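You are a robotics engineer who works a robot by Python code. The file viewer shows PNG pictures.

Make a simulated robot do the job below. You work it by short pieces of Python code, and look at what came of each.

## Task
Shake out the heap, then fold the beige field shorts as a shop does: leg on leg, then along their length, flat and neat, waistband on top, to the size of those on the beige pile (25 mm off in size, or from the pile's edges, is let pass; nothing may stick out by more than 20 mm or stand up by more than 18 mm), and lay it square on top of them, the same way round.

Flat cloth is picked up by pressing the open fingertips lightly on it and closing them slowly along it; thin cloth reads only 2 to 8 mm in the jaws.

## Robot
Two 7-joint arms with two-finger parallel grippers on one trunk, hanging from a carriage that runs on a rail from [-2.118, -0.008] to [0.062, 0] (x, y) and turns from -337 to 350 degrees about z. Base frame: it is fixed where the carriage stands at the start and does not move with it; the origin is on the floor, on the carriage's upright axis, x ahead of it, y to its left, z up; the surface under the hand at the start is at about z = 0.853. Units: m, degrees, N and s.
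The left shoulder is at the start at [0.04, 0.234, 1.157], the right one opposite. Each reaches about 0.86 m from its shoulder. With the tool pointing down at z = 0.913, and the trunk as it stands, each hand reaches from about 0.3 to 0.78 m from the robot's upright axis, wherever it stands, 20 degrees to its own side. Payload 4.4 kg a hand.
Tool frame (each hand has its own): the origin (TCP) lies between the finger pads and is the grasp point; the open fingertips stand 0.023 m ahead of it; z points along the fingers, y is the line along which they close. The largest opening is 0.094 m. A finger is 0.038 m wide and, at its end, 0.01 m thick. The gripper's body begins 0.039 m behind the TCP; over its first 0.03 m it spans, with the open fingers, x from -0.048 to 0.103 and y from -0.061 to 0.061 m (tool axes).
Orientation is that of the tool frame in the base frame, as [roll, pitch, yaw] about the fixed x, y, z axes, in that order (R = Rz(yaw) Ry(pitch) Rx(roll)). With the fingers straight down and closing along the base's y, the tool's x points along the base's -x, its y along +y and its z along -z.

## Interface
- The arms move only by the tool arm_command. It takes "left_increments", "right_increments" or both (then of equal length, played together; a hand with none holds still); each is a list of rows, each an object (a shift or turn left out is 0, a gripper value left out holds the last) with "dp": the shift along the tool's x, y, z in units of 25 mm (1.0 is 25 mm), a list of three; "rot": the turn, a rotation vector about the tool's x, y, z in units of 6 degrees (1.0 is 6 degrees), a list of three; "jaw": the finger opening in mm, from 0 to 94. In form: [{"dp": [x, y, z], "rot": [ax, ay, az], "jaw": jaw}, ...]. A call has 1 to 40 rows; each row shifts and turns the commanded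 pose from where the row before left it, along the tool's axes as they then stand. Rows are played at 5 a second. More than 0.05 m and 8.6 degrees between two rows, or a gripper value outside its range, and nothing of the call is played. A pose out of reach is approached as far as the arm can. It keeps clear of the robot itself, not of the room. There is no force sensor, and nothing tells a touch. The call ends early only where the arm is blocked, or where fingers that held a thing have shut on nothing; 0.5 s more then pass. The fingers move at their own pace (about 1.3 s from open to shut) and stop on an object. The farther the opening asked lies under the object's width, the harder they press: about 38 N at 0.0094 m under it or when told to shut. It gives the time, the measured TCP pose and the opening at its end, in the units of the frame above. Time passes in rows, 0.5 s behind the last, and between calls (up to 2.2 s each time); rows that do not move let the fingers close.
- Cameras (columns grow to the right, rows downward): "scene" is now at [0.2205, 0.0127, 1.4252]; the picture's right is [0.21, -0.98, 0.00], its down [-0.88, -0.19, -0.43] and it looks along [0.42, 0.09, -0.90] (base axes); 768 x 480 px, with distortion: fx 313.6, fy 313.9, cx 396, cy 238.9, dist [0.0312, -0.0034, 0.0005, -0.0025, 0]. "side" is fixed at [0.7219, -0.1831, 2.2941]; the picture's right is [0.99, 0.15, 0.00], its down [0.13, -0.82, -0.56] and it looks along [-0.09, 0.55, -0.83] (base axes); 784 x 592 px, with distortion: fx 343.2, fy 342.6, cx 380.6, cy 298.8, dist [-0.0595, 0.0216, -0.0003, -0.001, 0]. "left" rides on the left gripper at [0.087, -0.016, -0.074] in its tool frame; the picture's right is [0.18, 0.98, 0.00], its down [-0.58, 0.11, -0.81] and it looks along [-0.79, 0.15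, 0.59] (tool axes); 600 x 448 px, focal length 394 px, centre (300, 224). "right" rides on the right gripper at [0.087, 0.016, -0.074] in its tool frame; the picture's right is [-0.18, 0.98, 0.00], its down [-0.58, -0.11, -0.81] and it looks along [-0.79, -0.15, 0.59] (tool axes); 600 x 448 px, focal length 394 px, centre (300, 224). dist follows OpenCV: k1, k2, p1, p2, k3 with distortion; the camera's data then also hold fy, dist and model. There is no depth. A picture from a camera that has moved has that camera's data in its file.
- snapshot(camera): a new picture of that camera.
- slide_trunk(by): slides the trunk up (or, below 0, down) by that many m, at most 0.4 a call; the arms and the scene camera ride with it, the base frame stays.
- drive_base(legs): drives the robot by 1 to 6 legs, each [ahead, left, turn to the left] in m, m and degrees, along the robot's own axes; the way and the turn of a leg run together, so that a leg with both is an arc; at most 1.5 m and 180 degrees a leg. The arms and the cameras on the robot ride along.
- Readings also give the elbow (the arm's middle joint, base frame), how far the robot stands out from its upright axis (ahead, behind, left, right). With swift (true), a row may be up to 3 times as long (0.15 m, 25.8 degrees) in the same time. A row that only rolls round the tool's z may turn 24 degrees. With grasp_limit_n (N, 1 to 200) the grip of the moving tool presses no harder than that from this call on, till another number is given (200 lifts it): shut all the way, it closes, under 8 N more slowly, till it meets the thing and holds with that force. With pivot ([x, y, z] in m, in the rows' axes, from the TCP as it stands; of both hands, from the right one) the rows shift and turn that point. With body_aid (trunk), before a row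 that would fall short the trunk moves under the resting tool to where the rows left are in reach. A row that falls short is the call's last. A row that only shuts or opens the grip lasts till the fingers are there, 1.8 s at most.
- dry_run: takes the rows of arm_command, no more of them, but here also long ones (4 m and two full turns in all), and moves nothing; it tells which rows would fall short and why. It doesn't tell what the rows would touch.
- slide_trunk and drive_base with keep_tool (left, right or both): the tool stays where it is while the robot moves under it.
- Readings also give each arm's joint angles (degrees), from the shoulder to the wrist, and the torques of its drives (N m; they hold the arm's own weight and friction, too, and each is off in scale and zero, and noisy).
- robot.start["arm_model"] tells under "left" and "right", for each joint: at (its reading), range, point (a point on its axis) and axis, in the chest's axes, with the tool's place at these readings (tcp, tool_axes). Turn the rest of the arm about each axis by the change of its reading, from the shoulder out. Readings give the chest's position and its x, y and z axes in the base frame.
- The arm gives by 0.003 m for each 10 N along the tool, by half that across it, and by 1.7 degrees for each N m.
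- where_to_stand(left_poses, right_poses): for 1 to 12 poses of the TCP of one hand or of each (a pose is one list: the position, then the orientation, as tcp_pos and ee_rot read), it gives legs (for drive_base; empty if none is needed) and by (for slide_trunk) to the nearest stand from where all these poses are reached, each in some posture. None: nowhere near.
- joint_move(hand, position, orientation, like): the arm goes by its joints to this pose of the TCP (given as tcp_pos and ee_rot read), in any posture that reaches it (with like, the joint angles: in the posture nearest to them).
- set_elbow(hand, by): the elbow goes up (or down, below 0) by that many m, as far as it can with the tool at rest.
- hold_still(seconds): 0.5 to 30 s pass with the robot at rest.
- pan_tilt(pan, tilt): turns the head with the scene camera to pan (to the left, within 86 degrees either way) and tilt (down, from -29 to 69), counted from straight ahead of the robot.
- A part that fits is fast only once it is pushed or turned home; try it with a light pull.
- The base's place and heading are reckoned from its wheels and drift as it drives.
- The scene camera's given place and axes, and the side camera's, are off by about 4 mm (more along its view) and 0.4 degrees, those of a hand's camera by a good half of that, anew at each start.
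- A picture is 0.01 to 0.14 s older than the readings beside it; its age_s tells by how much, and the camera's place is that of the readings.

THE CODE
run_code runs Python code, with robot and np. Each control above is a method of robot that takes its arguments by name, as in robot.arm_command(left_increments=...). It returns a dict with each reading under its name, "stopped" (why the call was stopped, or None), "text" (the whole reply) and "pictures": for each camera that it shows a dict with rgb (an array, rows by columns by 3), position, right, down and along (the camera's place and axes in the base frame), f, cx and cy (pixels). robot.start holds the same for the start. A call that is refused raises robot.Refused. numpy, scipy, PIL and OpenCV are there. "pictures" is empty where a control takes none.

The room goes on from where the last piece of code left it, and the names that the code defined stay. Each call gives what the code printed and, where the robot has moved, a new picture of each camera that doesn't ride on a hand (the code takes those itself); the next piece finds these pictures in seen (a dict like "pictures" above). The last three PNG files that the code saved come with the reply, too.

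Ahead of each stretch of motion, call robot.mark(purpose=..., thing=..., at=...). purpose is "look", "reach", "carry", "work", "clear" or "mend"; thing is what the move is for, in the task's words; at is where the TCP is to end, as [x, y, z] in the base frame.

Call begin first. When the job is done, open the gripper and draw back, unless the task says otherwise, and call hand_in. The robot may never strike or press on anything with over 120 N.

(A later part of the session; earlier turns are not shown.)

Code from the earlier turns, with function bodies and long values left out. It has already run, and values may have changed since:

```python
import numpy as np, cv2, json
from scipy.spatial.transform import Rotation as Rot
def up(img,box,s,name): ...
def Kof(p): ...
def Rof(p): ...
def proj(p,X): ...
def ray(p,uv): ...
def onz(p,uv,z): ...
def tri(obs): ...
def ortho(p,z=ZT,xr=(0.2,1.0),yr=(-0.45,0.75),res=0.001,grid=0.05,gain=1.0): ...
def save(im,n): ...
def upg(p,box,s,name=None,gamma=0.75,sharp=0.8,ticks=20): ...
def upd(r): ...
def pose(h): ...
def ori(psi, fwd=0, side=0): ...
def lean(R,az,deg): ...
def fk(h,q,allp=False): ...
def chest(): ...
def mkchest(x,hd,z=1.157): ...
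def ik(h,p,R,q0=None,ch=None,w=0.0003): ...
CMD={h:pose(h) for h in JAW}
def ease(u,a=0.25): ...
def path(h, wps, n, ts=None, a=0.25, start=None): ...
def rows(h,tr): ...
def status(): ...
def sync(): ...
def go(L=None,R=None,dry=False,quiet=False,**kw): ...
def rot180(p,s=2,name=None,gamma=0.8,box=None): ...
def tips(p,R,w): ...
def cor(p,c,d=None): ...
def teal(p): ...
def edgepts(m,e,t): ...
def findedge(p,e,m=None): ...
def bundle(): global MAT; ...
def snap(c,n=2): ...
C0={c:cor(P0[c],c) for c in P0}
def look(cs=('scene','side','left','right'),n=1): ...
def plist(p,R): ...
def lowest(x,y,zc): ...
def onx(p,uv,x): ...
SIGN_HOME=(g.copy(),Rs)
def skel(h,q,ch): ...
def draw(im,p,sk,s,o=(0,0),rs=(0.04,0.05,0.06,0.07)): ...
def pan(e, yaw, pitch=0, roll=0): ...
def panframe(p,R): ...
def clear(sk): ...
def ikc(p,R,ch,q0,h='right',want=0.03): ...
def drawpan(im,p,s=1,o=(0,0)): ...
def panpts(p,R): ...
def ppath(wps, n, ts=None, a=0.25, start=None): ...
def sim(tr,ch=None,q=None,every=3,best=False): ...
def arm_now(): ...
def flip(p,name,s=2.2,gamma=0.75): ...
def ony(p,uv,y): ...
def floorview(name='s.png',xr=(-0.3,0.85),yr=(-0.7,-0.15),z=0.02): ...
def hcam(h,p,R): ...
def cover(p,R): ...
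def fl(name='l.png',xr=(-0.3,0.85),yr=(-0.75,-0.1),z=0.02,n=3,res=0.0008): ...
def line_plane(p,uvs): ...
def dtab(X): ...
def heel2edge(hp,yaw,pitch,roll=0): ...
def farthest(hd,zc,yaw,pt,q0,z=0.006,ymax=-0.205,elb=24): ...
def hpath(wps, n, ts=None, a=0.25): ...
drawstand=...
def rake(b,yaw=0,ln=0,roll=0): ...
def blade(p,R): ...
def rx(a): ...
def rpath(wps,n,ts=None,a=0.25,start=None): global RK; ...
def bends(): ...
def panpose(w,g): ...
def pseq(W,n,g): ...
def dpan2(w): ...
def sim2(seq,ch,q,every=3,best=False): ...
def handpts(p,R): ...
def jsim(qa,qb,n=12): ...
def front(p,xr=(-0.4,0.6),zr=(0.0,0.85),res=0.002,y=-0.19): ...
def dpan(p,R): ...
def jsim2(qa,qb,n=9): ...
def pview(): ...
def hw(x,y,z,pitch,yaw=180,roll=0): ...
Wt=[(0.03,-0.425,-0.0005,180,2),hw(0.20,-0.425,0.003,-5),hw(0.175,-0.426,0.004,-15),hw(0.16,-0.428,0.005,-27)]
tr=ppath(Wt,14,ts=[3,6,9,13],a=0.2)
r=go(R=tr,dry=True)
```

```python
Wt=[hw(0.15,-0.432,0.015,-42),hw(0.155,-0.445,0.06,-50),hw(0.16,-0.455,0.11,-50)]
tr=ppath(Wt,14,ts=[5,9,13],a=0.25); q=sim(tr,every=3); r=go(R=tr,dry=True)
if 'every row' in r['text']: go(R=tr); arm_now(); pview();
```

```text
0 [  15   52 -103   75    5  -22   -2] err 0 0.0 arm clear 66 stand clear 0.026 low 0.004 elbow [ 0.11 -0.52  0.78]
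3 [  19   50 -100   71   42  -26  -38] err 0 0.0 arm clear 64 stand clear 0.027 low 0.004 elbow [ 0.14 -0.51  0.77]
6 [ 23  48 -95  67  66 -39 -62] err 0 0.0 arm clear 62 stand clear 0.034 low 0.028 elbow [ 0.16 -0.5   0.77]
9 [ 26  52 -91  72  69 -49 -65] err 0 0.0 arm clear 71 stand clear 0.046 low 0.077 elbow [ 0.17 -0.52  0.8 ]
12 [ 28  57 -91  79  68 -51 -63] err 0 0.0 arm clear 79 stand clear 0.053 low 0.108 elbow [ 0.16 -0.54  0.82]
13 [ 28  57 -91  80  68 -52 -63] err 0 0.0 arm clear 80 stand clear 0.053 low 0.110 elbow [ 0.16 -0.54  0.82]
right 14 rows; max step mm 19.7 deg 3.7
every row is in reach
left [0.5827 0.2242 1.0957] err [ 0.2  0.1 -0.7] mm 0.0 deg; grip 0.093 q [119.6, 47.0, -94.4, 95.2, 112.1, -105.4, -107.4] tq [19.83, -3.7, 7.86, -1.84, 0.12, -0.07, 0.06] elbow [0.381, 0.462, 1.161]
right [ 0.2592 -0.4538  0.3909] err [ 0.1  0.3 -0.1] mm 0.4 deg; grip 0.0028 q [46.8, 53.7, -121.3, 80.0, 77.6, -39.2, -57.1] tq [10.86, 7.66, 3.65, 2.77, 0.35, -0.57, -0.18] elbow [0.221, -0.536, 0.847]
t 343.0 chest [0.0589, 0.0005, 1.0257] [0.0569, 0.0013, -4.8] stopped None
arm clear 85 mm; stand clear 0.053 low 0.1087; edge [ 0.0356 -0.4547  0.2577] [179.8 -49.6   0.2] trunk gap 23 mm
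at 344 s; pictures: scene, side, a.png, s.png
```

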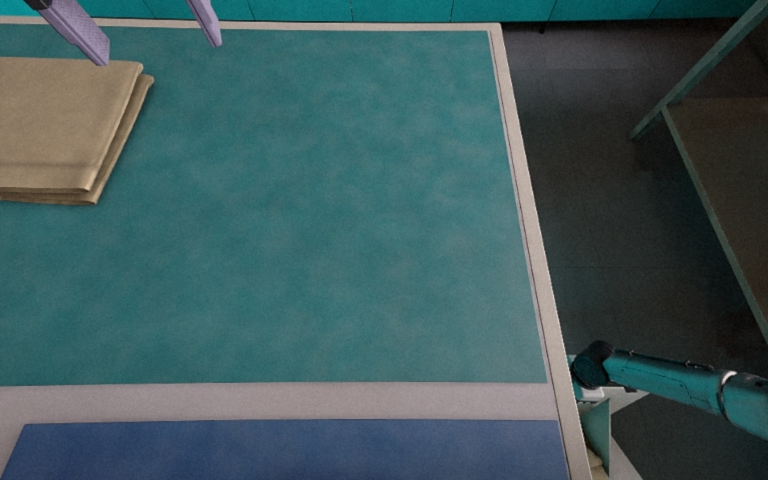

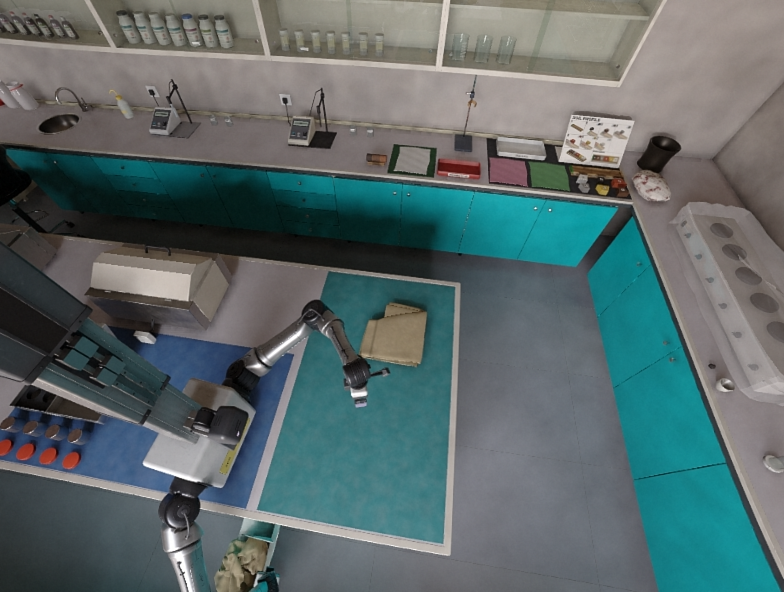

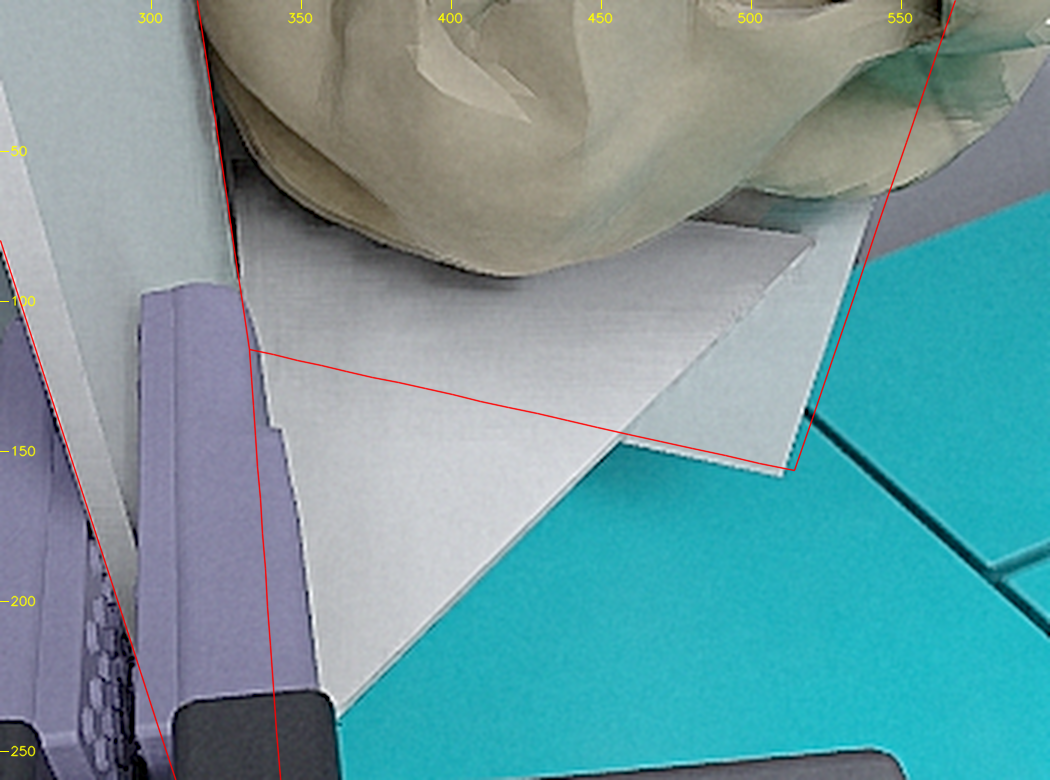

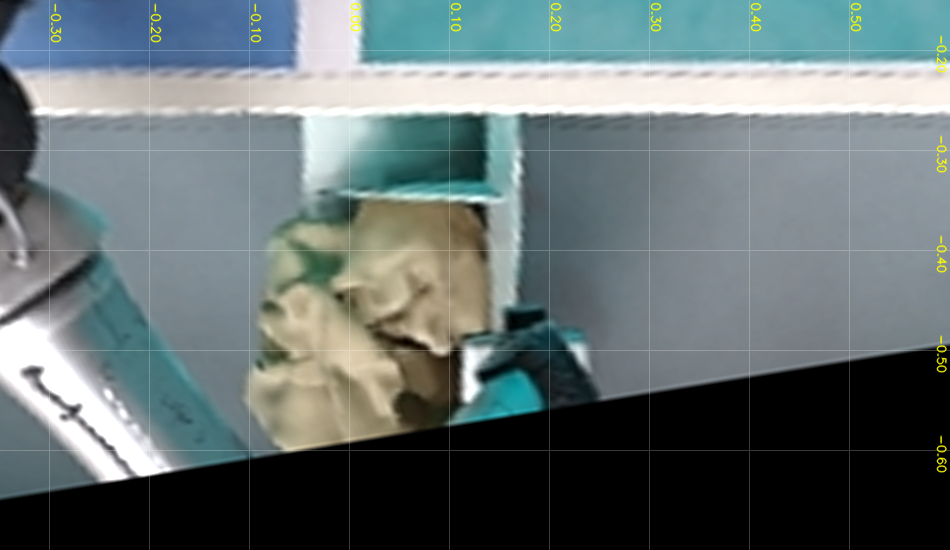

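```python
chH=mkchest(0.059,-4.8,1.305); e,Q=panframe(*CMD['right']); st=np.r_[e+[0,0,0.28],180,-50,0]
WU=[hw(0.30,-0.49,0.55,-47),hw(0.46,-0.50,0.78,-42),hw(0.55,-0.47,0.95,-38),hw(0.60,-0.27,0.97,-38),hw(0.62,-0.02,0.95,-33)]
tr=ppath(WU,40,start=st); q=sim(tr,ch=chH,every=3)
WD=[(0.50,0.06,0.93,180,-8),(0.53,0.08,0.875,180,15),(0.58,0.08,0.875,180,38),(0.70,0.06,0.90,180,42)]
tr=ppath(WD,24,start=np.array(WU[-1])); q=sim(tr,ch=chH,q=q,every=3)
```

```text
0 [  47   54 -121   80   78  -40  -58] err 0 0.0 arm clear 166 stand clear 0.017 low 0.391 elbow [ 0.22 -0.54  1.13]
3 [  49   56 -118   82   78  -43  -59] err 0 0.0 arm clear 173 stand clear 0.024 low 0.412 elbow [ 0.22 -0.55  1.14]
6 [  52   61 -112   86   79  -51  -62] err 0 0.0 arm clear 189 stand clear 0.036 low 0.459 elbow [ 0.21 -0.56  1.17]
9 [  57   66 -103   91   81  -63  -66] err 0 0.0 arm clear 226 stand clear 0.045 low 0.533 elbow [ 0.2  -0.58  1.2 ]
12 [ 63  68 -93  93  83 -76 -68] err 0 0.0 arm clear 284 stand clear 0.052 low 0.626 elbow [ 0.2  -0.58  1.23]
15 [ 70  67 -84  91  86 -90 -70] err 0 0.0 arm clear 360 stand clear 0.056 low 0.724 elbow [ 0.22 -0.58  1.25]
18 [  78   62  -75   86   87 -103  -71] err 0 0.0 arm clear 385 stand clear 0.054 low 0.832 elbow [ 0.25 -0.57  1.27]
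21 [  90   55  -73   78   89 -113  -71] err 0 0.0 arm clear 387 stand clear 0.094 low 0.942 elbow [ 0.3  -0.54  1.31]
24 [  99   46  -86   75   97 -109  -64] err 0 0.0 arm clear 387 stand clear 0.109 low 0.963 elbow [ 0.34 -0.51  1.35]
27 [ 104   34  -94   75  105 -103  -52] err 0 0.0 arm clear 387 stand clear 0.116 low 0.970 elbow [ 0.38 -0.44  1.38]
30 [ 102   23  -91   74  104 -101  -42] err 0 0.0 arm clear 387 stand clear 0.113 low 0.967 elbow [ 0.42 -0.38  1.38]
33 [102  14 -90  73 103 -99 -36] err 0 0.0 arm clear 387 stand clear 0.106 low 0.960 elbow [ 0.44 -0.33  1.38]
36 [101   9 -90  71 103 -97 -32] err 0 0.0 arm clear 387 stand clear 0.099 low 0.953 elbow [ 0.44 -0.29  1.38]
39 [101   7 -90  70 102 -96 -31] err 0 0.0 arm clear 387 stand clear 0.096 low 0.950 elbow [ 0.45 -0.28  1.38]
0 [101   7 -90  70 102 -96 -31] err 0 0.0 arm clear 387 stand clear 0.095 low 0.949 elbow [ 0.45 -0.28  1.38]
3 [ 99   6 -90  76  95 -92 -25] err 0 0.0 arm clear 387 stand clear 0.075 low 0.929 elbow [ 0.45 -0.27  1.36]
6 [ 96   4 -91  87  79 -86 -11] err 0 0.0 arm clear 387 stand clear 0.051 low 0.905 elbow [ 0.45 -0.26  1.34]
9 [ 92   2 -94 102  59 -89   6] err 0 0.0 arm clear 384 stand clear 0.044 low 0.898 elbow [ 0.45 -0.25  1.32]
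12 [ 88  -1 -99 113  39 -99  19] err 0 0.0 arm clear 332 stand clear 0.021 low 0.875 elbow [ 0.45 -0.23  1.29]
15 [  88   -7 -111  119   23 -111   31] err 0 0.0 arm clear 267 stand clear 0.021 low 0.875 elbow [ 0.45 -0.19  1.28]
18 [  86   -4 -113  115   15 -108   28] err 0 0.0 arm clear 248 stand clear 0.029 low 0.883 elbow [ 0.45 -0.21  1.27]
21 [  86    0 -110  110   11 -100   22] err 0 0.0 arm clear 257 stand clear 0.043 low 0.897 elbow [ 0.45 -0.24  1.27]
23 [  86    1 -109  108   11  -98   20] err 0 0.0 arm clear 259 stand clear 0.046 low 0.900 elbow [ 0.45 -0.25  1.27]
at 344 s; pictures: none, as the robot has not moved
```

```python
robot.mark(purpose='mend',thing='beige field shorts',at=[0.60,-0.47,1.25])
go(R=ppath([hw(0.19,-0.475,0.14,-50)],5),quiet=True)
upd(robot.slide_trunk(by=0.28)); sync(); status()
WU=[hw(0.32,-0.495,0.57,-47),hw(0.47,-0.50,0.79,-42),hw(0.56,-0.48,0.96,-38)]
tr=ppath(WU,26,a=0.3); r=go(R=tr,dry=True)
if 'every row' in r['text']:
    go(R=tr); arm_now(); p=snap('scene',2); save(upg(p,(468,100,768,420),3),'a.png')
```

```text
left [0.5823 0.2239 1.3751] err [0. 0. 0.] mm 0.0 deg; grip 0.093 q [119.9, 47.0, -94.6, 95.1, 112.3, -105.4, -107.4] tq [20.85, -3.89, 7.53, -2.22, 0.16, -0.21, 0.16] elbow [0.381, 0.462, 1.441]
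right [ 0.2883 -0.4733  0.6999] err [0. 0. 0.] mm 0.0 deg; grip 0.0028 q [51.1, 56.6, -120.0, 81.2, 81.3, -43.7, -62.2] tq [11.78, 8.01, 4.06, 3.12, 0.42, -0.66, -0.15] elbow [0.222, -0.547, 1.148]
t 350.3 chest [0.0588, 0.0004, 1.304] [0.0569, 0.0013, -4.8] stopped None
right 26 rows; max step mm 35.5 deg 0.7
every row is in reach
left [0.5822 0.2238 1.3756] err [-0.1 -0.1  0.5] mm 0.0 deg; grip 0.093 q [119.7, 47.0, -94.7, 95.3, 112.2, -105.2, -107.3] tq [19.5, -3.6, 7.33, -1.84, 0.07, -0.13, 0.12] elbow [0.381, 0.462, 1.442]
right [ 0.5994 -0.4812  1.2559] err [ 0.8 -2.1  0.4] mm 0.2 deg; grip 0.0027 q [106.5, 52.1, -99.2, 71.8, 100.4, -104.1, -75.0] tq [19.48, -4.98, 8.87, -0.53, 0.18, -0.32, -0.17] elbow [0.301, -0.533, 1.374]
t 356.4 chest [0.0587, 0.0004, 1.3065] [0.0569, 0.0013, -4.8] stopped None
arm clear 388 mm; stand clear 0.113 low 0.9602; edge [ 0.4069 -0.4813  1.0808] [ 1.799e+02 -3.810e+01 -1.000e-01] trunk gap 304 mm
at 357 s; pictures: scene, side, a.png
```

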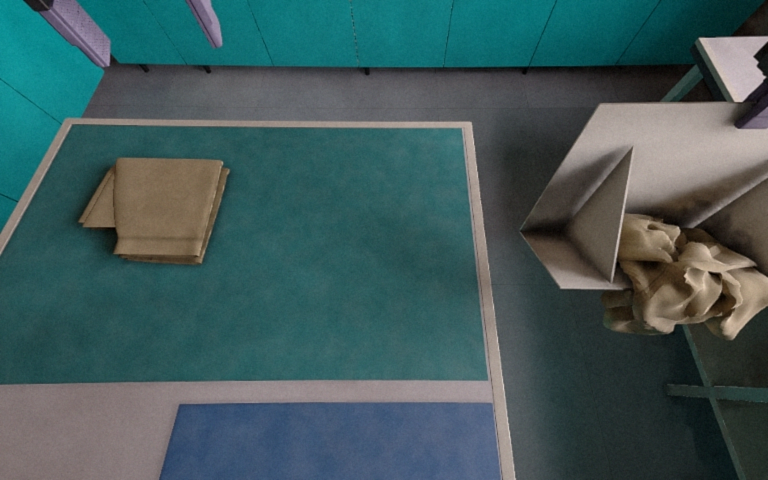

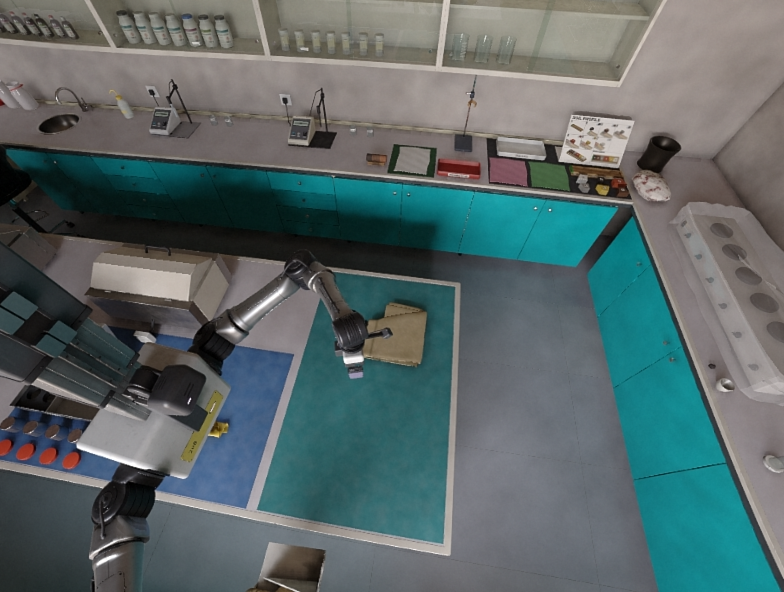

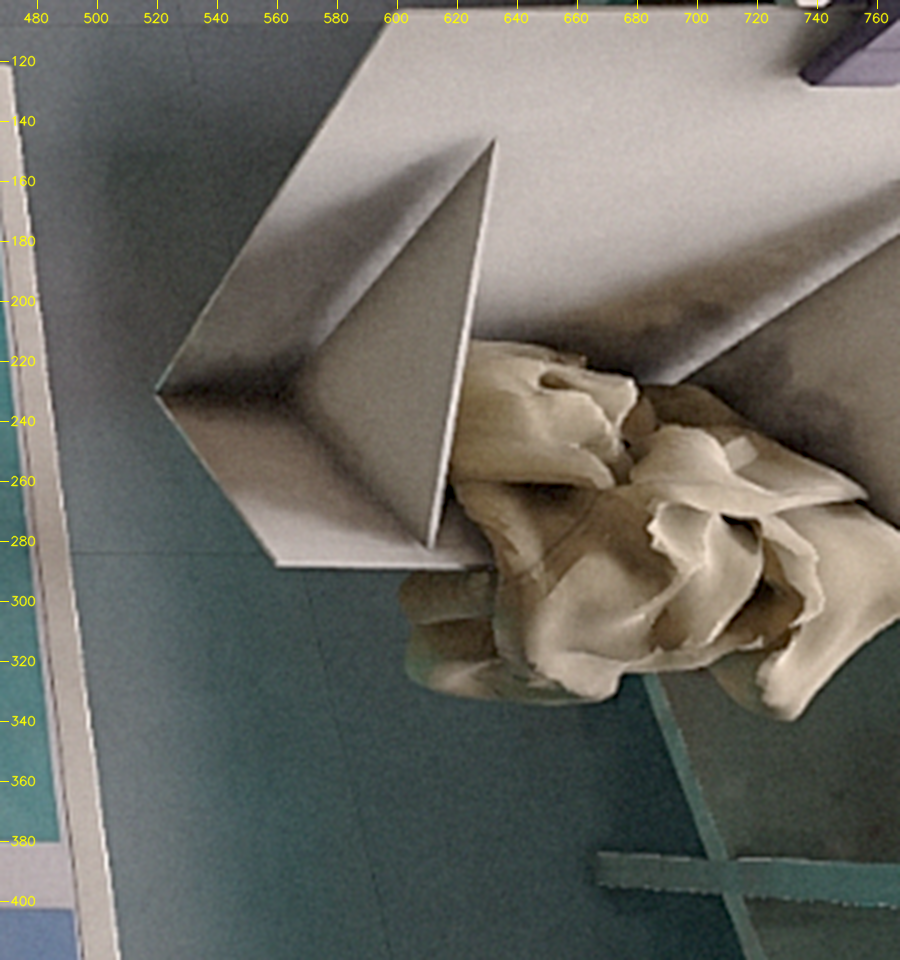

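```python
WU=[hw(0.61,-0.27,0.975,-38),hw(0.64,0.03,0.95,-33)]
tr=ppath(WU,20,a=0.3); r=go(R=tr,dry=True)
if 'every row' in r['text']:
    robot.mark(purpose='mend',thing='beige field shorts',at=[float(v) for v in tr[-1][0]])
    go(R=tr); arm_now()
    WD=[(0.515,0.07,0.94,180,-8),(0.54,0.08,0.878,180,15),(0.59,0.08,0.872,180,38),(0.72,0.06,0.89,180,42)]
    tr=ppath(WD,26); r=go(R=tr,dry=True)
```

```text
right 20 rows; max step mm 37.1 deg 0.8
every row is in reach
left [0.5822 0.2236 1.3755] err [-0.1 -0.3  0.4] mm 0.0 deg; grip 0.093 q [119.8, 47.0, -94.6, 95.2, 112.2, -105.3, -107.4] tq [19.86, -2.82, 7.3, -2.04, 0.12, -0.15, 0.06] elbow [0.381, 0.462, 1.442]
right [0.6551 0.0283 1.2495] err [ 2.5 -2.6  1.8] mm 0.3 deg; grip 0.0027 q [103.5, -3.3, -95.6, 55.2, 106.9, -94.1, -36.5] tq [23.37, 0.78, 8.14, -1.64, 0.42, -0.01, -0.17] elbow [0.445, -0.214, 1.389]
t 361.6 chest [0.0587, 0.0002, 1.3053] [0.0569, 0.0013, -4.8] stopped None
arm clear 387 mm; stand clear 0.098 low 0.9515; edge [0.4779 0.0279 1.0589] [ 1.80e+02 -3.33e+01 -1.00e-01] trunk gap 302 mm
right 26 rows; max step mm 21.6 deg 5.9
every row is in reach
at 362 s; pictures: scene, side
```

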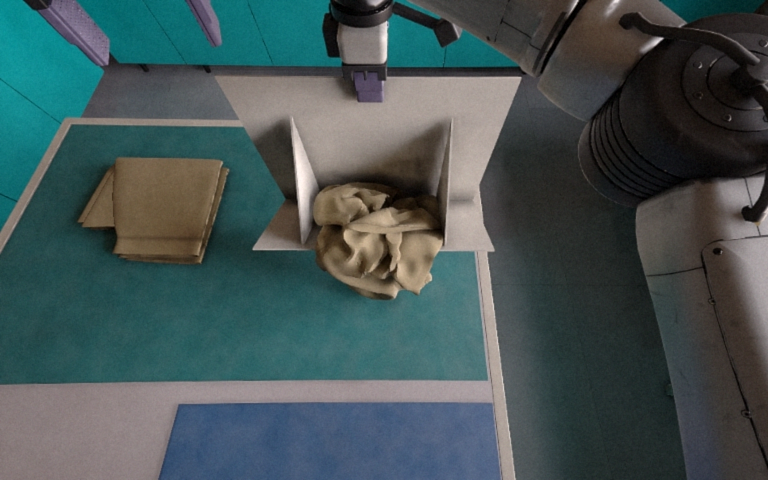

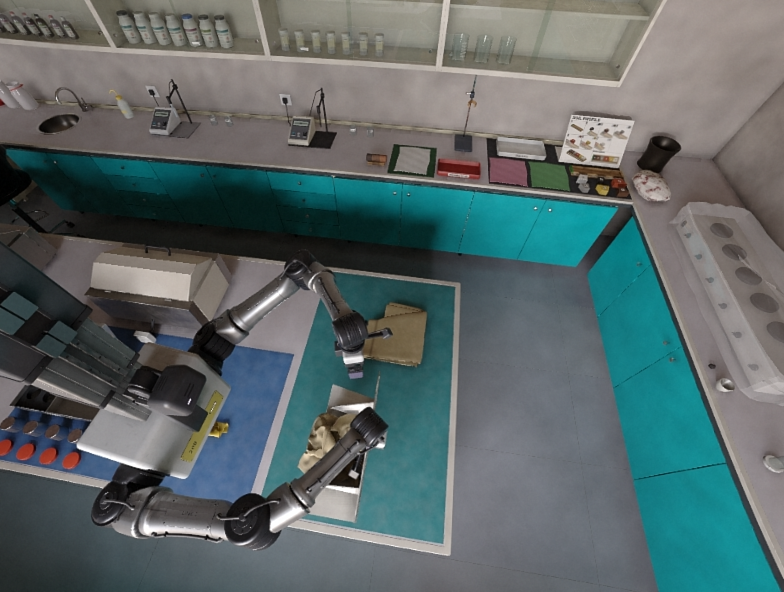

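```python
WD=[(0.545,0.08,0.945,180,-8),(0.585,0.11,0.88,180,15),(0.63,0.11,0.872,180,37),(0.79,0.09,0.885,180,42)]
tr=ppath(WD,28); q=sim(tr,every=4); r=go(R=tr,dry=True)
if 'every row' in r['text']:
    robot.mark(purpose='mend',thing='beige field shorts',at=[float(v) for v in tr[-1][0]])
    go(R=tr); arm_now()
```

```text
0 [104  -3 -96  56 107 -93 -36] err 0 0.0 arm clear 387 stand clear 0.095 low 0.949 elbow [ 0.44 -0.21  1.39]
4 [103  -3 -96  63  99 -87 -29] err 0 0.0 arm clear 387 stand clear 0.079 low 0.933 elbow [ 0.45 -0.22  1.38]
8 [101  -2 -98  80  79 -79 -11] err 0 0.0 arm clear 387 stand clear 0.064 low 0.918 elbow [ 0.45 -0.22  1.37]
12 [  95   -4 -101   95   52  -84   11] err 0 0.0 arm clear 357 stand clear 0.031 low 0.885 elbow [ 0.45 -0.21  1.33]
16 [  86   -7 -106  107   23 -101   22] err 0 0.0 arm clear 279 stand clear 0.019 low 0.873 elbow [ 0.45 -0.19  1.27]
20 [  82   -6 -109  102   12  -99   20] err 0 0.0 arm clear 243 stand clear 0.020 low 0.874 elbow [ 0.45 -0.2   1.25]
24 [  82   -3 -106   91    8  -87   15] err 0 0.0 arm clear 242 stand clear 0.028 low 0.882 elbow [ 0.45 -0.22  1.24]
27 [  81   -3 -105   87    8  -83   13] err 0 0.0 arm clear 244 stand clear 0.031 low 0.885 elbow [ 0.45 -0.22  1.24]
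right 28 rows; max step mm 22.5 deg 5.7
every row is in reach
left [0.5823 0.2236 1.3756] err [ 0.  -0.3  0.5] mm 0.0 deg; grip 0.093 q [120.0, 46.9, -94.6, 94.9, 112.4, -105.5, -107.4] tq [19.91, -4.23, 7.22, -1.95, 0.14, -0.17, 0.04] elbow [0.381, 0.461, 1.44]
right [0.6539 0.0895 1.1075] err [ 3.3 -1.4  2.7] mm 0.4 deg; grip 0.0027 q [96.6, -8.7, -122.4, 87.0, 22.9, -77.3, 30.8] tq [20.42, -0.17, 7.94, -2.26, -1.85, -0.48, -0.16] elbow [0.451, -0.185, 1.329]
t 369.4 chest [0.0588, 0.0002, 1.3032] [0.0569, 0.0013, -4.8] stopped None
arm clear 248 mm; stand clear 0.032 low 0.8860; edge [0.7922 0.0899 0.887 ] [179.8  41.7  -0.4] trunk gap 300 mm
at 369 s; pictures: scene, side
```

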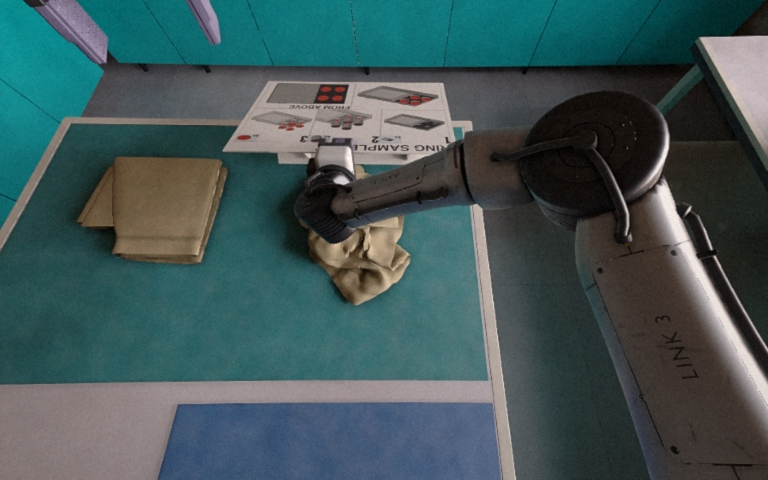

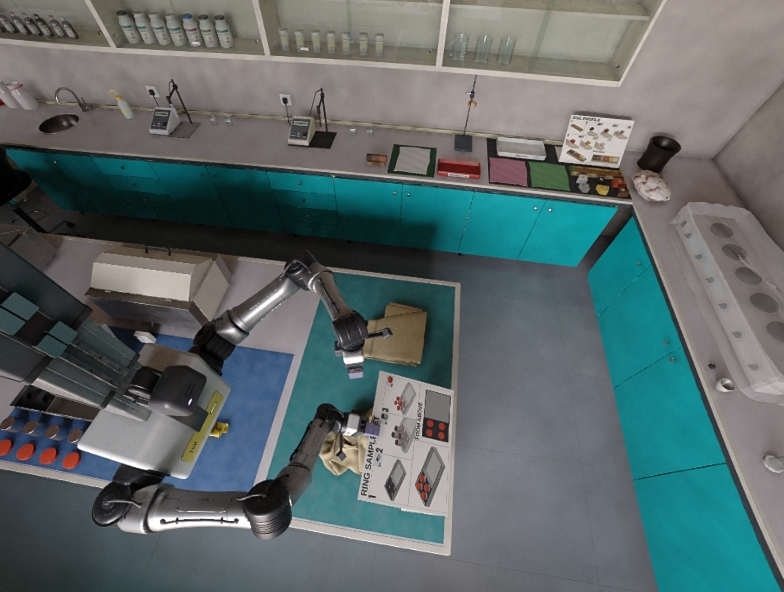

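```python
E0=np.array([-0.111,0.404,0.853]); print(SIGN_HOME)
pH,RH=pan(E0,90); print(pH)
for x in (0.06,0.0):
  for hd in (85,95,105,115):
    chx=mkchest(x,hd,1.305)
    for dz in (0,0.10):
        q,e1,e2=ik('right',pH+[0,0,dz],RH,[105,15,-115,100,140,-90,142],chx); print(x,hd,dz,np.round(q).astype(int),'%.4f'%e1,np.round(skel('right',q,chx)[3],2))
p=snap('side',4); a=ortho(p,z=0.853,xr=(-0.7,0.4),yr=(-0.25,0.95),res=0.001,grid=0.1); a0=ortho(C0['side'] if 'side' in C0 else C0,z=0.853,xr=(-0.7,0.4),yr=(-0.25,0.95),res=0.001,grid=0.1)
save(np.ascontiguousarray(cv2.resize(np.hstack([np.rot90(a0,-1),np.rot90(a,-1)]),None,fx=0.7,fy=0.7)),'a.png')
p=snap('right',2); save(p['rgb'],'r.png')
```

```text
(array([-0.111 ,  0.3598,  1.109 ]), Rotation.from_matrix(array([[ 1.00000000e+00, -1.05519139e-16, -6.21555232e-17],
                            [-1.22464680e-16, -8.61629160e-01, -5.07538363e-01],
                            [ 0.00000000e+00,  5.07538363e-01, -8.61629160e-01]])))
[-0.11013768  0.36055721  1.1096    ]
0.06 85 0 [  93  -15 -103   76  127  -82  169] 0.0000 [0.2  0.38 1.32]
0.06 85 0.1 [ 107  -14 -102   77  140  -84  168] 0.0000 [0.2  0.37 1.4 ]
0.06 95 0 [ 105   -7 -117   86  143  -67  165] 0.0000 [0.18 0.41 1.39]
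0.06 95 0.1 [ 116   -6 -114   86  152  -73  164] 0.0000 [0.19 0.39 1.46]
0.06 105 0 [ 114   -1 -129   95  154  -56  161] 0.0000 [0.16 0.43 1.44]
0.06 105 0.1 [ 122    3 -122   95  157  -66  164] 0.0000 [0.18 0.41 1.49]
0.06 115 0 [ 118    8 -135  104  155  -50  162] 0.0000 [0.14 0.46 1.46]
0.06 115 0.1 [ 127   12 -129  105  159  -60  165] 0.0000 [0.17 0.44 1.51]
0.0 85 0 [  99   -7 -109   87  132  -75  166] 0.0000 [0.2  0.39 1.35]
0.0 85 0.1 [ 112   -6 -107   88  144  -79  164] 0.0000 [0.2  0.37 1.43]
0.0 95 0 [ 111   -1 -124   96  147  -61  160] 0.0000 [0.16 0.41 1.42]
0.0 95 0.1 [ 120    2 -118   97  153  -70  162] 0.0000 [0.19 0.39 1.48]
0.0 105 0 [ 117    6 -133  105  153  -53  159] 0.0000 [0.14 0.43 1.46]
0.0 105 0.1 [ 125   10 -125  105  156  -63  162] 0.0000 [0.18 0.41 1.51]
0.0 115 0 [ 118   18 -135  114  147  -48  166] 0.0000 [0.14 0.47 1.46]
0.0 115 0.1 [ 131   19 -133  114  158  -58  163] 0.0000 [0.17 0.44 1.53]
at 369 s; pictures: a.png, r.png
```

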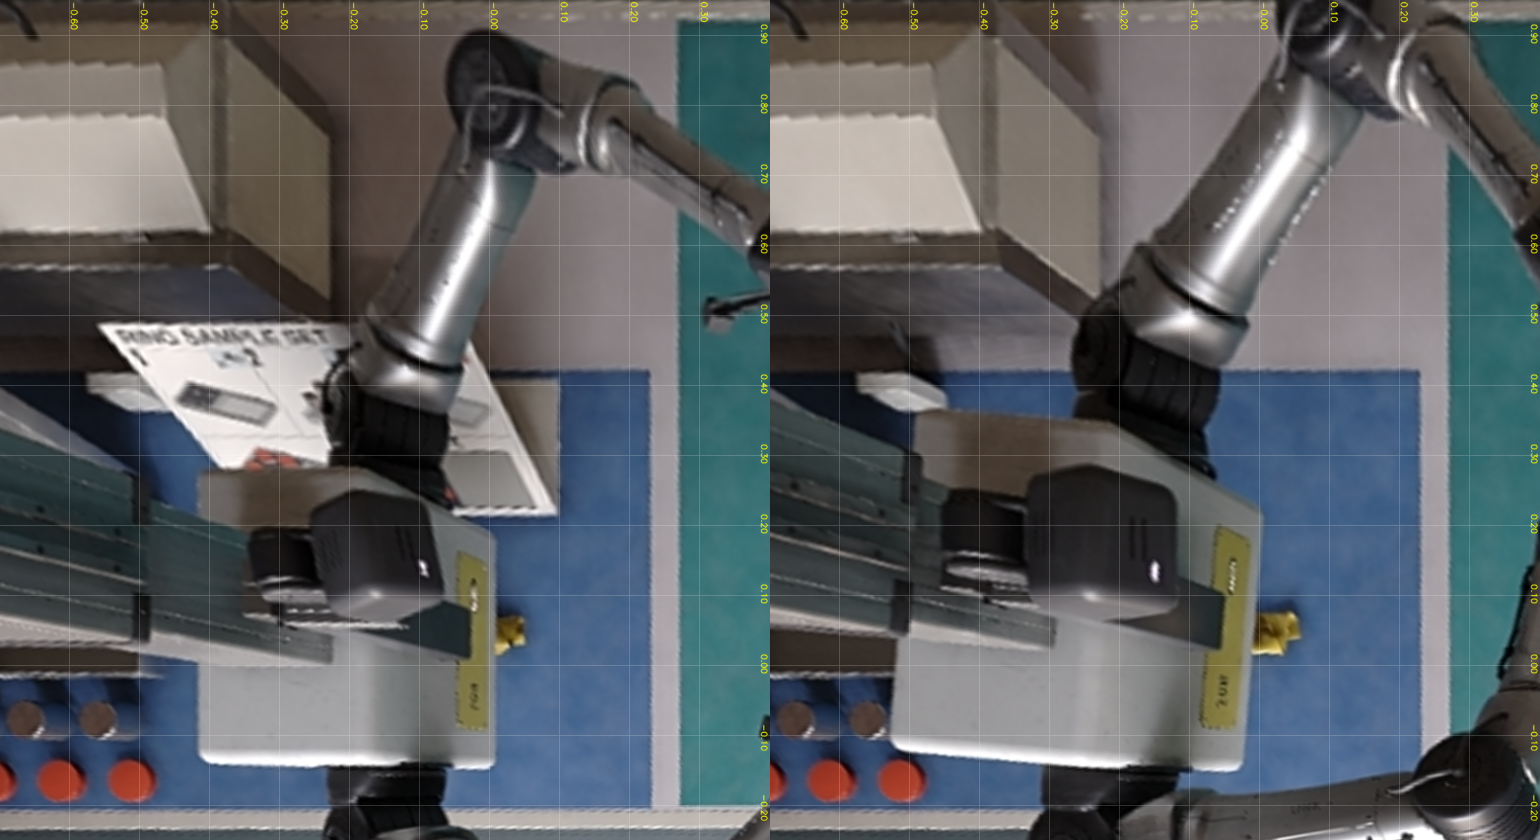

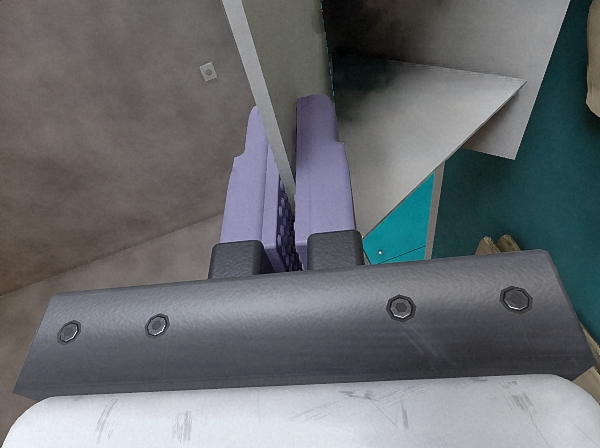

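```python
HD=100.; c=np.array([0.057,0.001,0]); Rb=Rot.from_euler('z',-4.8-HD,degrees=True)
epre=c+Rb.apply(np.array([-0.06,0.365,0.975])-c); ypre=96-4.8-HD; print(epre,ypre)
PANYAW=180
W=[(0.75,0.06,0.97,172,22),(0.62,0.0,0.985,125,0),(0.54,0.0,0.985,55,0),(*epre,ypre,0)]
tr=ppath(W,38); q=sim(tr,every=3)
trL=path('left',[((0.50,0.42,1.40),ori(-150,0,0),94)],14); trL+= [trL[-1]]*(38-14)
r=go(L=trL,R=tr,dry=True)
chx=mkchest(0.059,HD,1.305)
tr2=ppath([(-0.10,0.395,0.92,91,0),(*E0,90,0)],10,start=np.array([-0.06,0.365,0.975,96,0,0])); sim(tr2,ch=chx,q=q,every=3);
```

```text
[0.43881087 0.02113608 0.975     ] -8.799999999999997
0 [  96   -9 -122   87   23  -78   30] err 0 0.0 arm clear 249 stand clear 0.033 low 0.887 elbow [ 0.45 -0.18  1.33]
3 [  98   -5 -114   86   31  -76   20] err 0 0.0 arm clear 308 stand clear 0.063 low 0.917 elbow [ 0.45 -0.2   1.34]
6 [ 101   -3 -103   79   48  -77    4] err 0 0.0 arm clear 385 stand clear 0.112 low 0.966 elbow [ 0.45 -0.21  1.37]
9 [ 105   -4 -103   71   66  -82    3] err 0 0.0 arm clear 385 stand clear 0.124 low 0.978 elbow [ 0.44 -0.21  1.39]
12 [ 109   -1 -107   72   83  -90   17] err 0 0.0 arm clear 385 stand clear 0.130 low 0.984 elbow [ 0.44 -0.23  1.42]
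15 [ 113    1 -110   78   94  -96   39] err 0 0.0 arm clear 385 stand clear 0.131 low 0.985 elbow [ 0.43 -0.24  1.44]
18 [ 115    1 -112   80  105 -101   61] err 0 0.0 arm clear 385 stand clear 0.131 low 0.985 elbow [ 0.42 -0.24  1.45]
21 [ 116    1 -113   82  117 -104   83] err 0 0.0 arm clear 385 stand clear 0.131 low 0.985 elbow [ 0.42 -0.24  1.46]
24 [ 116    3 -112   86  128 -103  107] err 0 0.0 arm clear 385 stand clear 0.131 low 0.985 elbow [ 0.42 -0.26  1.46]
27 [ 118    5 -113   92  140  -94  130] err 0 0.0 arm clear 385 stand clear 0.129 low 0.983 elbow [ 0.41 -0.27  1.47]
30 [ 122    5 -116   99  149  -81  147] err 0 0.0 arm clear 385 stand clear 0.125 low 0.979 elbow [ 0.4  -0.27  1.49]
33 [ 125    5 -118  103  154  -72  157] err 0 0.0 arm clear 385 stand clear 0.122 low 0.976 elbow [ 0.39 -0.27  1.51]
36 [ 126    5 -119  105  157  -67  161] err 0 0.0 arm clear 385 stand clear 0.121 low 0.975 elbow [ 0.39 -0.27  1.51]
37 [ 127    5 -119  106  157  -67  161] err 0 0.0 arm clear 385 stand clear 0.121 low 0.975 elbow [ 0.39 -0.27  1.51]
left 38 rows; max step mm 20.4 deg 1.2
right 38 rows; max step mm 26.5 deg 8.1
every row is in reach
0 [ 126    4 -119  104  156  -67  161] err 0 0.0 arm clear 387 stand clear 0.119 low 0.973 elbow [0.23 0.39 1.51]
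3 [ 120    0 -120   97  155  -66  163] err 0 0.0 arm clear 387 stand clear 0.084 low 0.938 elbow [0.2  0.4  1.48]
6 [ 113   -2 -121   92  150  -64  164] err 0 0.0 arm clear 375 stand clear 0.034 low 0.888 elbow [0.18 0.42 1.44]
9 [ 108   -3 -122   91  146  -62  165] err 0 0.0 arm clear 340 stand clear 0.000 low 0.853 elbow [0.18 0.43 1.41]
at 369 s; pictures: scene, side
```

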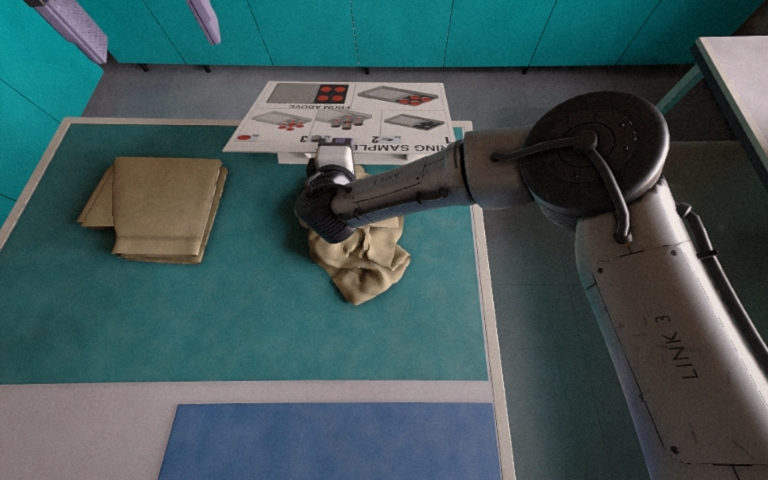

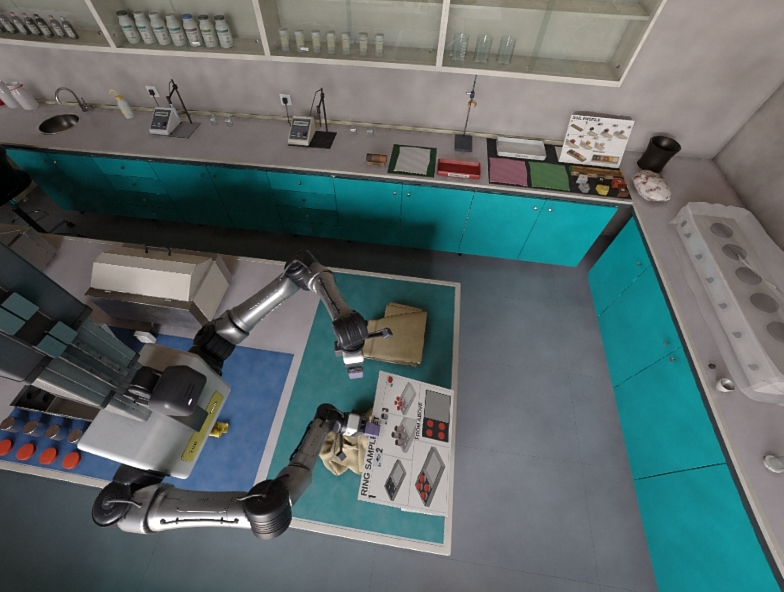

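```python
ypre=104-4.8-HD
W=[(0.775,0.07,0.965,175,26),(0.63,0.0,0.99,125,0),(0.54,0.0,0.99,58,0),(*epre,ypre,0)]
tr=ppath(W,38); r=go(L=trL,R=tr,dry=True)
if 'every row' in r['text']:
    robot.mark(purpose='mend',thing='card stand, back to its place',at=[-0.111,0.36,1.109])
    go(L=trL,R=tr); arm_now(); HEAP=look(('scene','side'),3)
    upd(robot.drive_base(legs=[[0,0,HD+4.8]])); sync(); status(); arm_now()
```

```text
left 38 rows; max step mm 20.4 deg 1.2
right 38 rows; max step mm 27.5 deg 7.9
every row is in reach
left [0.4996 0.4194 1.3999] err [-0.4 -0.6 -0.1] mm 0.4 deg; grip 0.093 q [140.6, 71.5, -109.4, 100.6, 111.5, -115.0, -113.8] tq [12.81, -11.35, 7.24, -1.92, 0.1, -0.15, 0.09] elbow [0.248, 0.566, 1.413]
right [0.3983 0.0204 1.2342] err [ 2.9 -0.5  2.6] mm 0.3 deg; grip 0.0027 q [123.5, 5.5, -115.4, 104.3, 152.1, -72.4, 158.0] tq [17.24, 2.81, 7.96, -3.7, 0.72, -0.1, -0.18] elbow [0.398, -0.271, 1.501]
t 377.3 chest [0.0589, 0.0001, 1.3056] [0.0569, 0.0013, -4.8] stopped None
arm clear 388 mm; stand clear 0.123 low 0.9765; edge [0.4418 0.0219 0.9776] [-0.9  0.   0.3] trunk gap 303 mm
left [-0.4578  0.321   1.4   ] err [0. 0. 0.] mm 0.0 deg; grip 0.093 q [140.6, 71.5, -109.4, 100.6, 111.5, -115.0, -113.8] tq [13.0, -11.63, 6.64, -1.91, 0.05, -0.22, 0.1] elbow [-0.537, 0.04, 1.413]
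right [-0.0461  0.3236  1.2344] err [0. 0. 0.] mm 0.0 deg; grip 0.0027 q [123.5, 5.6, -115.4, 104.3, 152.1, -72.4, 158.0] tq [16.69, 2.37, 7.7, -3.78, 0.8, -0.01, -0.17] elbow [0.236, 0.397, 1.502]
t 382.0 chest [0.0589, 0.0001, 1.3056] [0.0614, -0.0001, 99.9] stopped None
arm clear 388 mm; stand clear 0.123 low 0.9767; edge [-0.0585  0.3653  0.9778] [103.7   0.    0.3] trunk gap 303 mm
at 382 s; pictures: scene, side
```

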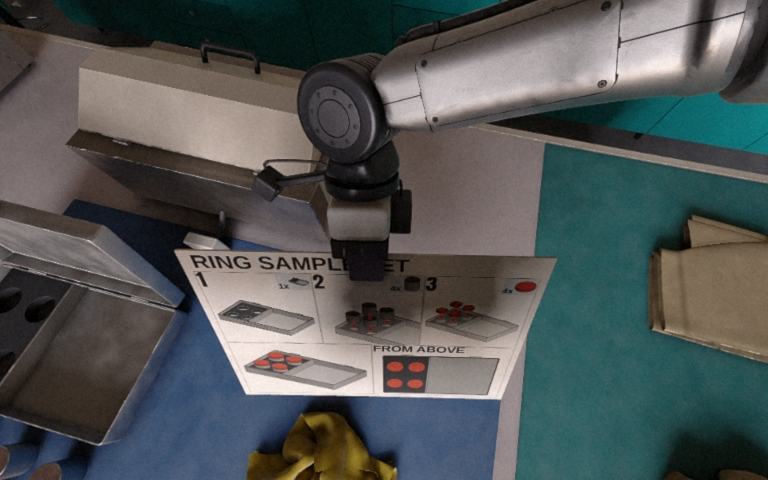

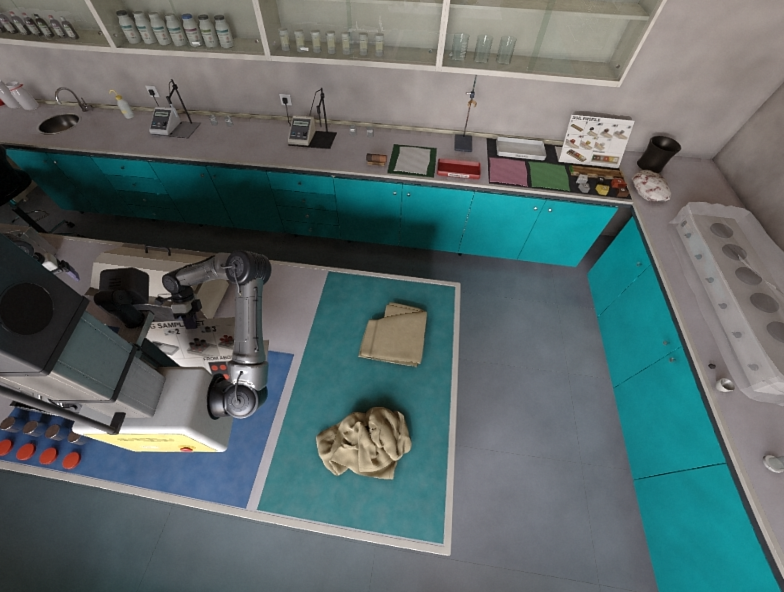

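```python
p=snap('scene',3); a=ortho(p,z=0.853,xr=(-0.6,0.5),yr=(-0.1,0.8),res=0.001,grid=0.1,gain=1.3); save(np.ascontiguousarray(np.rot90(a,-1)),'a.png')
PANYAW=90
tr=ppath([(-0.10,0.392,0.915,93,0),(-0.111,0.404,0.868,90,0),(-0.111,0.404,0.8535,90,0)],13,ts=[5,9,12]); q=sim(tr,every=3); r=go(R=tr,dry=True)
```

```text
0 [ 123    5 -116  104  152  -72  158] err 0 0.0 arm clear 388 stand clear 0.120 low 0.974 elbow [0.23 0.4  1.5 ]
3 [ 120    1 -119   98  153  -68  161] err 0 0.0 arm clear 388 stand clear 0.086 low 0.940 elbow [0.2  0.4  1.48]
6 [ 114   -2 -121   93  151  -64  163] err 0 0.0 arm clear 381 stand clear 0.040 low 0.894 elbow [0.18 0.41 1.44]
9 [ 109   -3 -122   91  147  -63  164] err 0 0.0 arm clear 347 stand clear 0.006 low 0.860 elbow [0.18 0.42 1.41]
12 [ 109   -3 -122   91  146  -62  165] err 0 0.0 arm clear 341 stand clear 0.000 low 0.853 elbow [0.18 0.42 1.41]
right 13 rows; max step mm 21.2 deg 2.8
every row is in reach
at 382 s; pictures: scene, side, a.png
```

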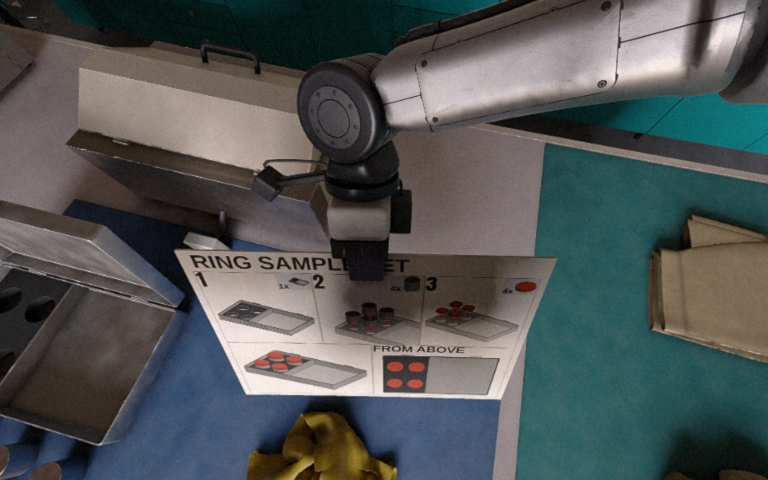

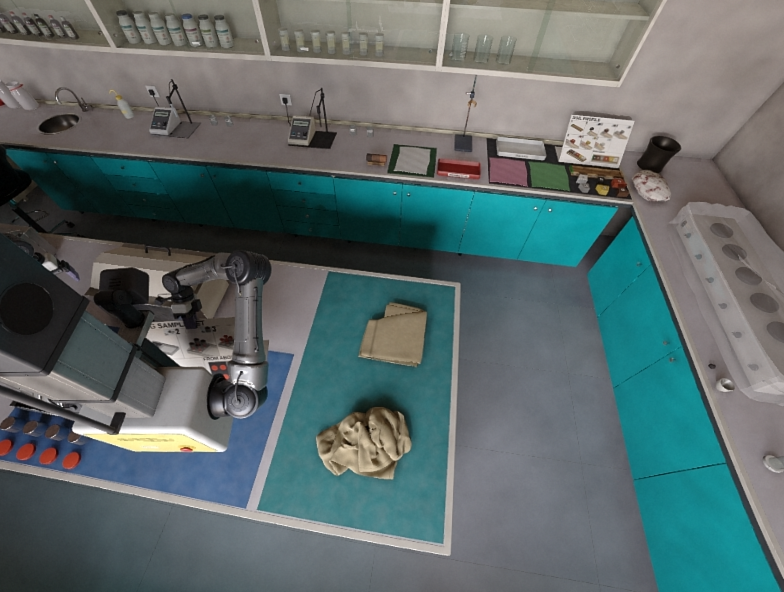

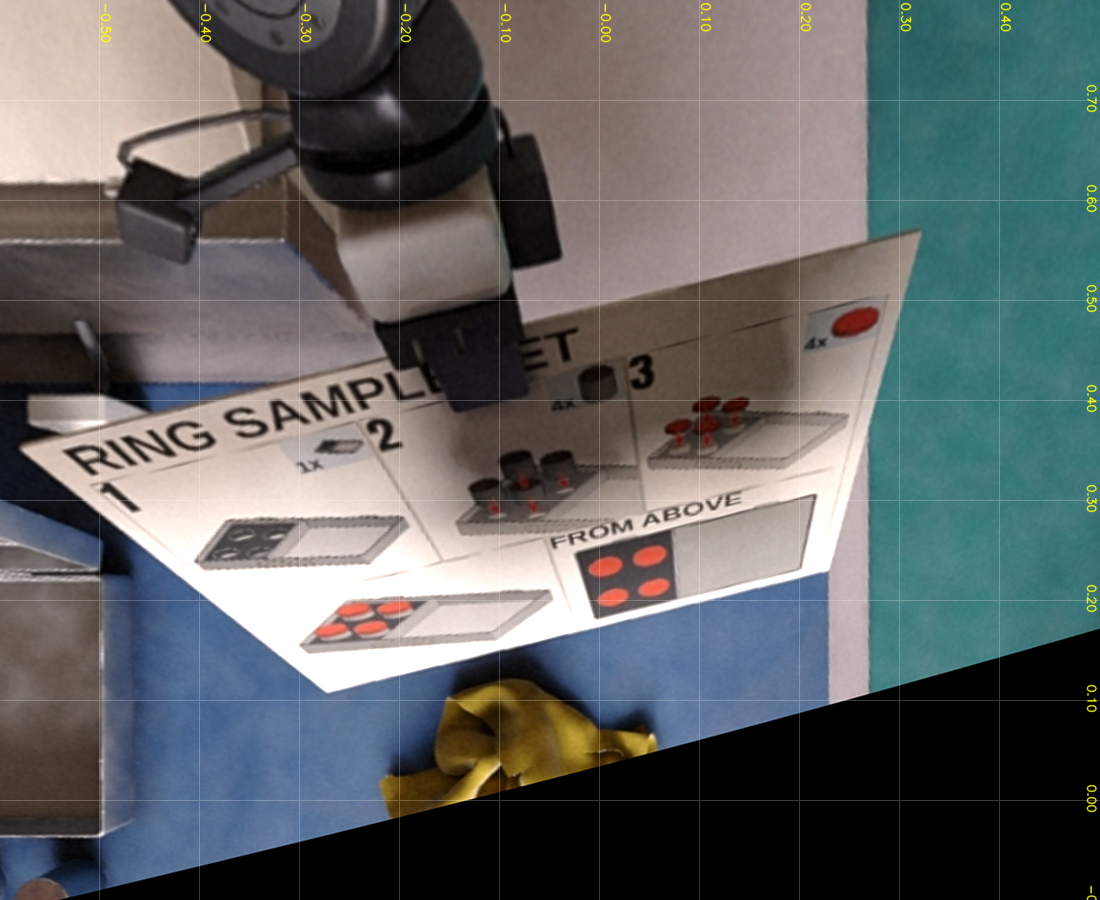

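```python
go(R=tr); arm_now()
p_,R_=CMD['right']; go(R=[(p_,R_,45.)],quiet=True)
zt=R_.apply([0,0,1])
tr=path('right',[(p_-0.05*zt,R_,45),(p_-0.10*zt+[0.07,0.02,0.01],Rot.from_euler('z',22,degrees=True)*R_,60)],8); q=sim(tr,every=3); r=go(R=tr,dry=True)
```

```text
left [-0.4575  0.3214  1.3999] err [ 0.3  0.4 -0.1] mm 0.1 deg; grip 0.093 q [140.6, 71.5, -109.4, 100.6, 111.5, -115.1, -113.8] tq [12.94, -11.06, 7.02, -1.6, 0.1, -0.03, 0.13] elbow [-0.537, 0.041, 1.413]
right [-0.1101  0.3608  1.11  ] err [ 0.   0.2 -0.1] mm 0.2 deg; grip 0.0027 q [110.1, -4.2, -123.7, 90.5, 148.9, -61.4, 162.6] tq [18.52, 1.85, 7.59, -2.62, 0.65, 0.05, -0.17] elbow [0.17, 0.42, 1.417]
t 385.2 chest [0.059, 0.0001, 1.3055] [0.0614, -0.0001, 99.9] stopped None
arm clear 341 mm; stand clear 0.000 low 0.8525; edge [-0.1106  0.4051  0.8536] [90.1 -0.2 -0.1] trunk gap 303 mm
0 [ 110   -4 -123   90  149  -63  163] err 0 0.0 arm clear 348 stand clear 0.007 low 0.861 elbow [0.17 0.42 1.42]
3 [ 112   -2 -119   83  148  -76  156] err 0 0.0 arm clear 388 stand clear 0.065 low 0.919 elbow [0.19 0.42 1.43]
6 [ 117    3 -121   85  147  -85  140] err 0 0.0 arm clear 388 stand clear 0.095 low 0.949 elbow [0.22 0.42 1.46]
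7 [ 117    3 -121   86  147  -85  139] err 0 0.0 arm clear 388 stand clear 0.096 low 0.950 elbow [0.22 0.42 1.46]
right 8 rows; max step mm 25.8 deg 5.1
every row is in reach
at 386 s; pictures: scene, side
```

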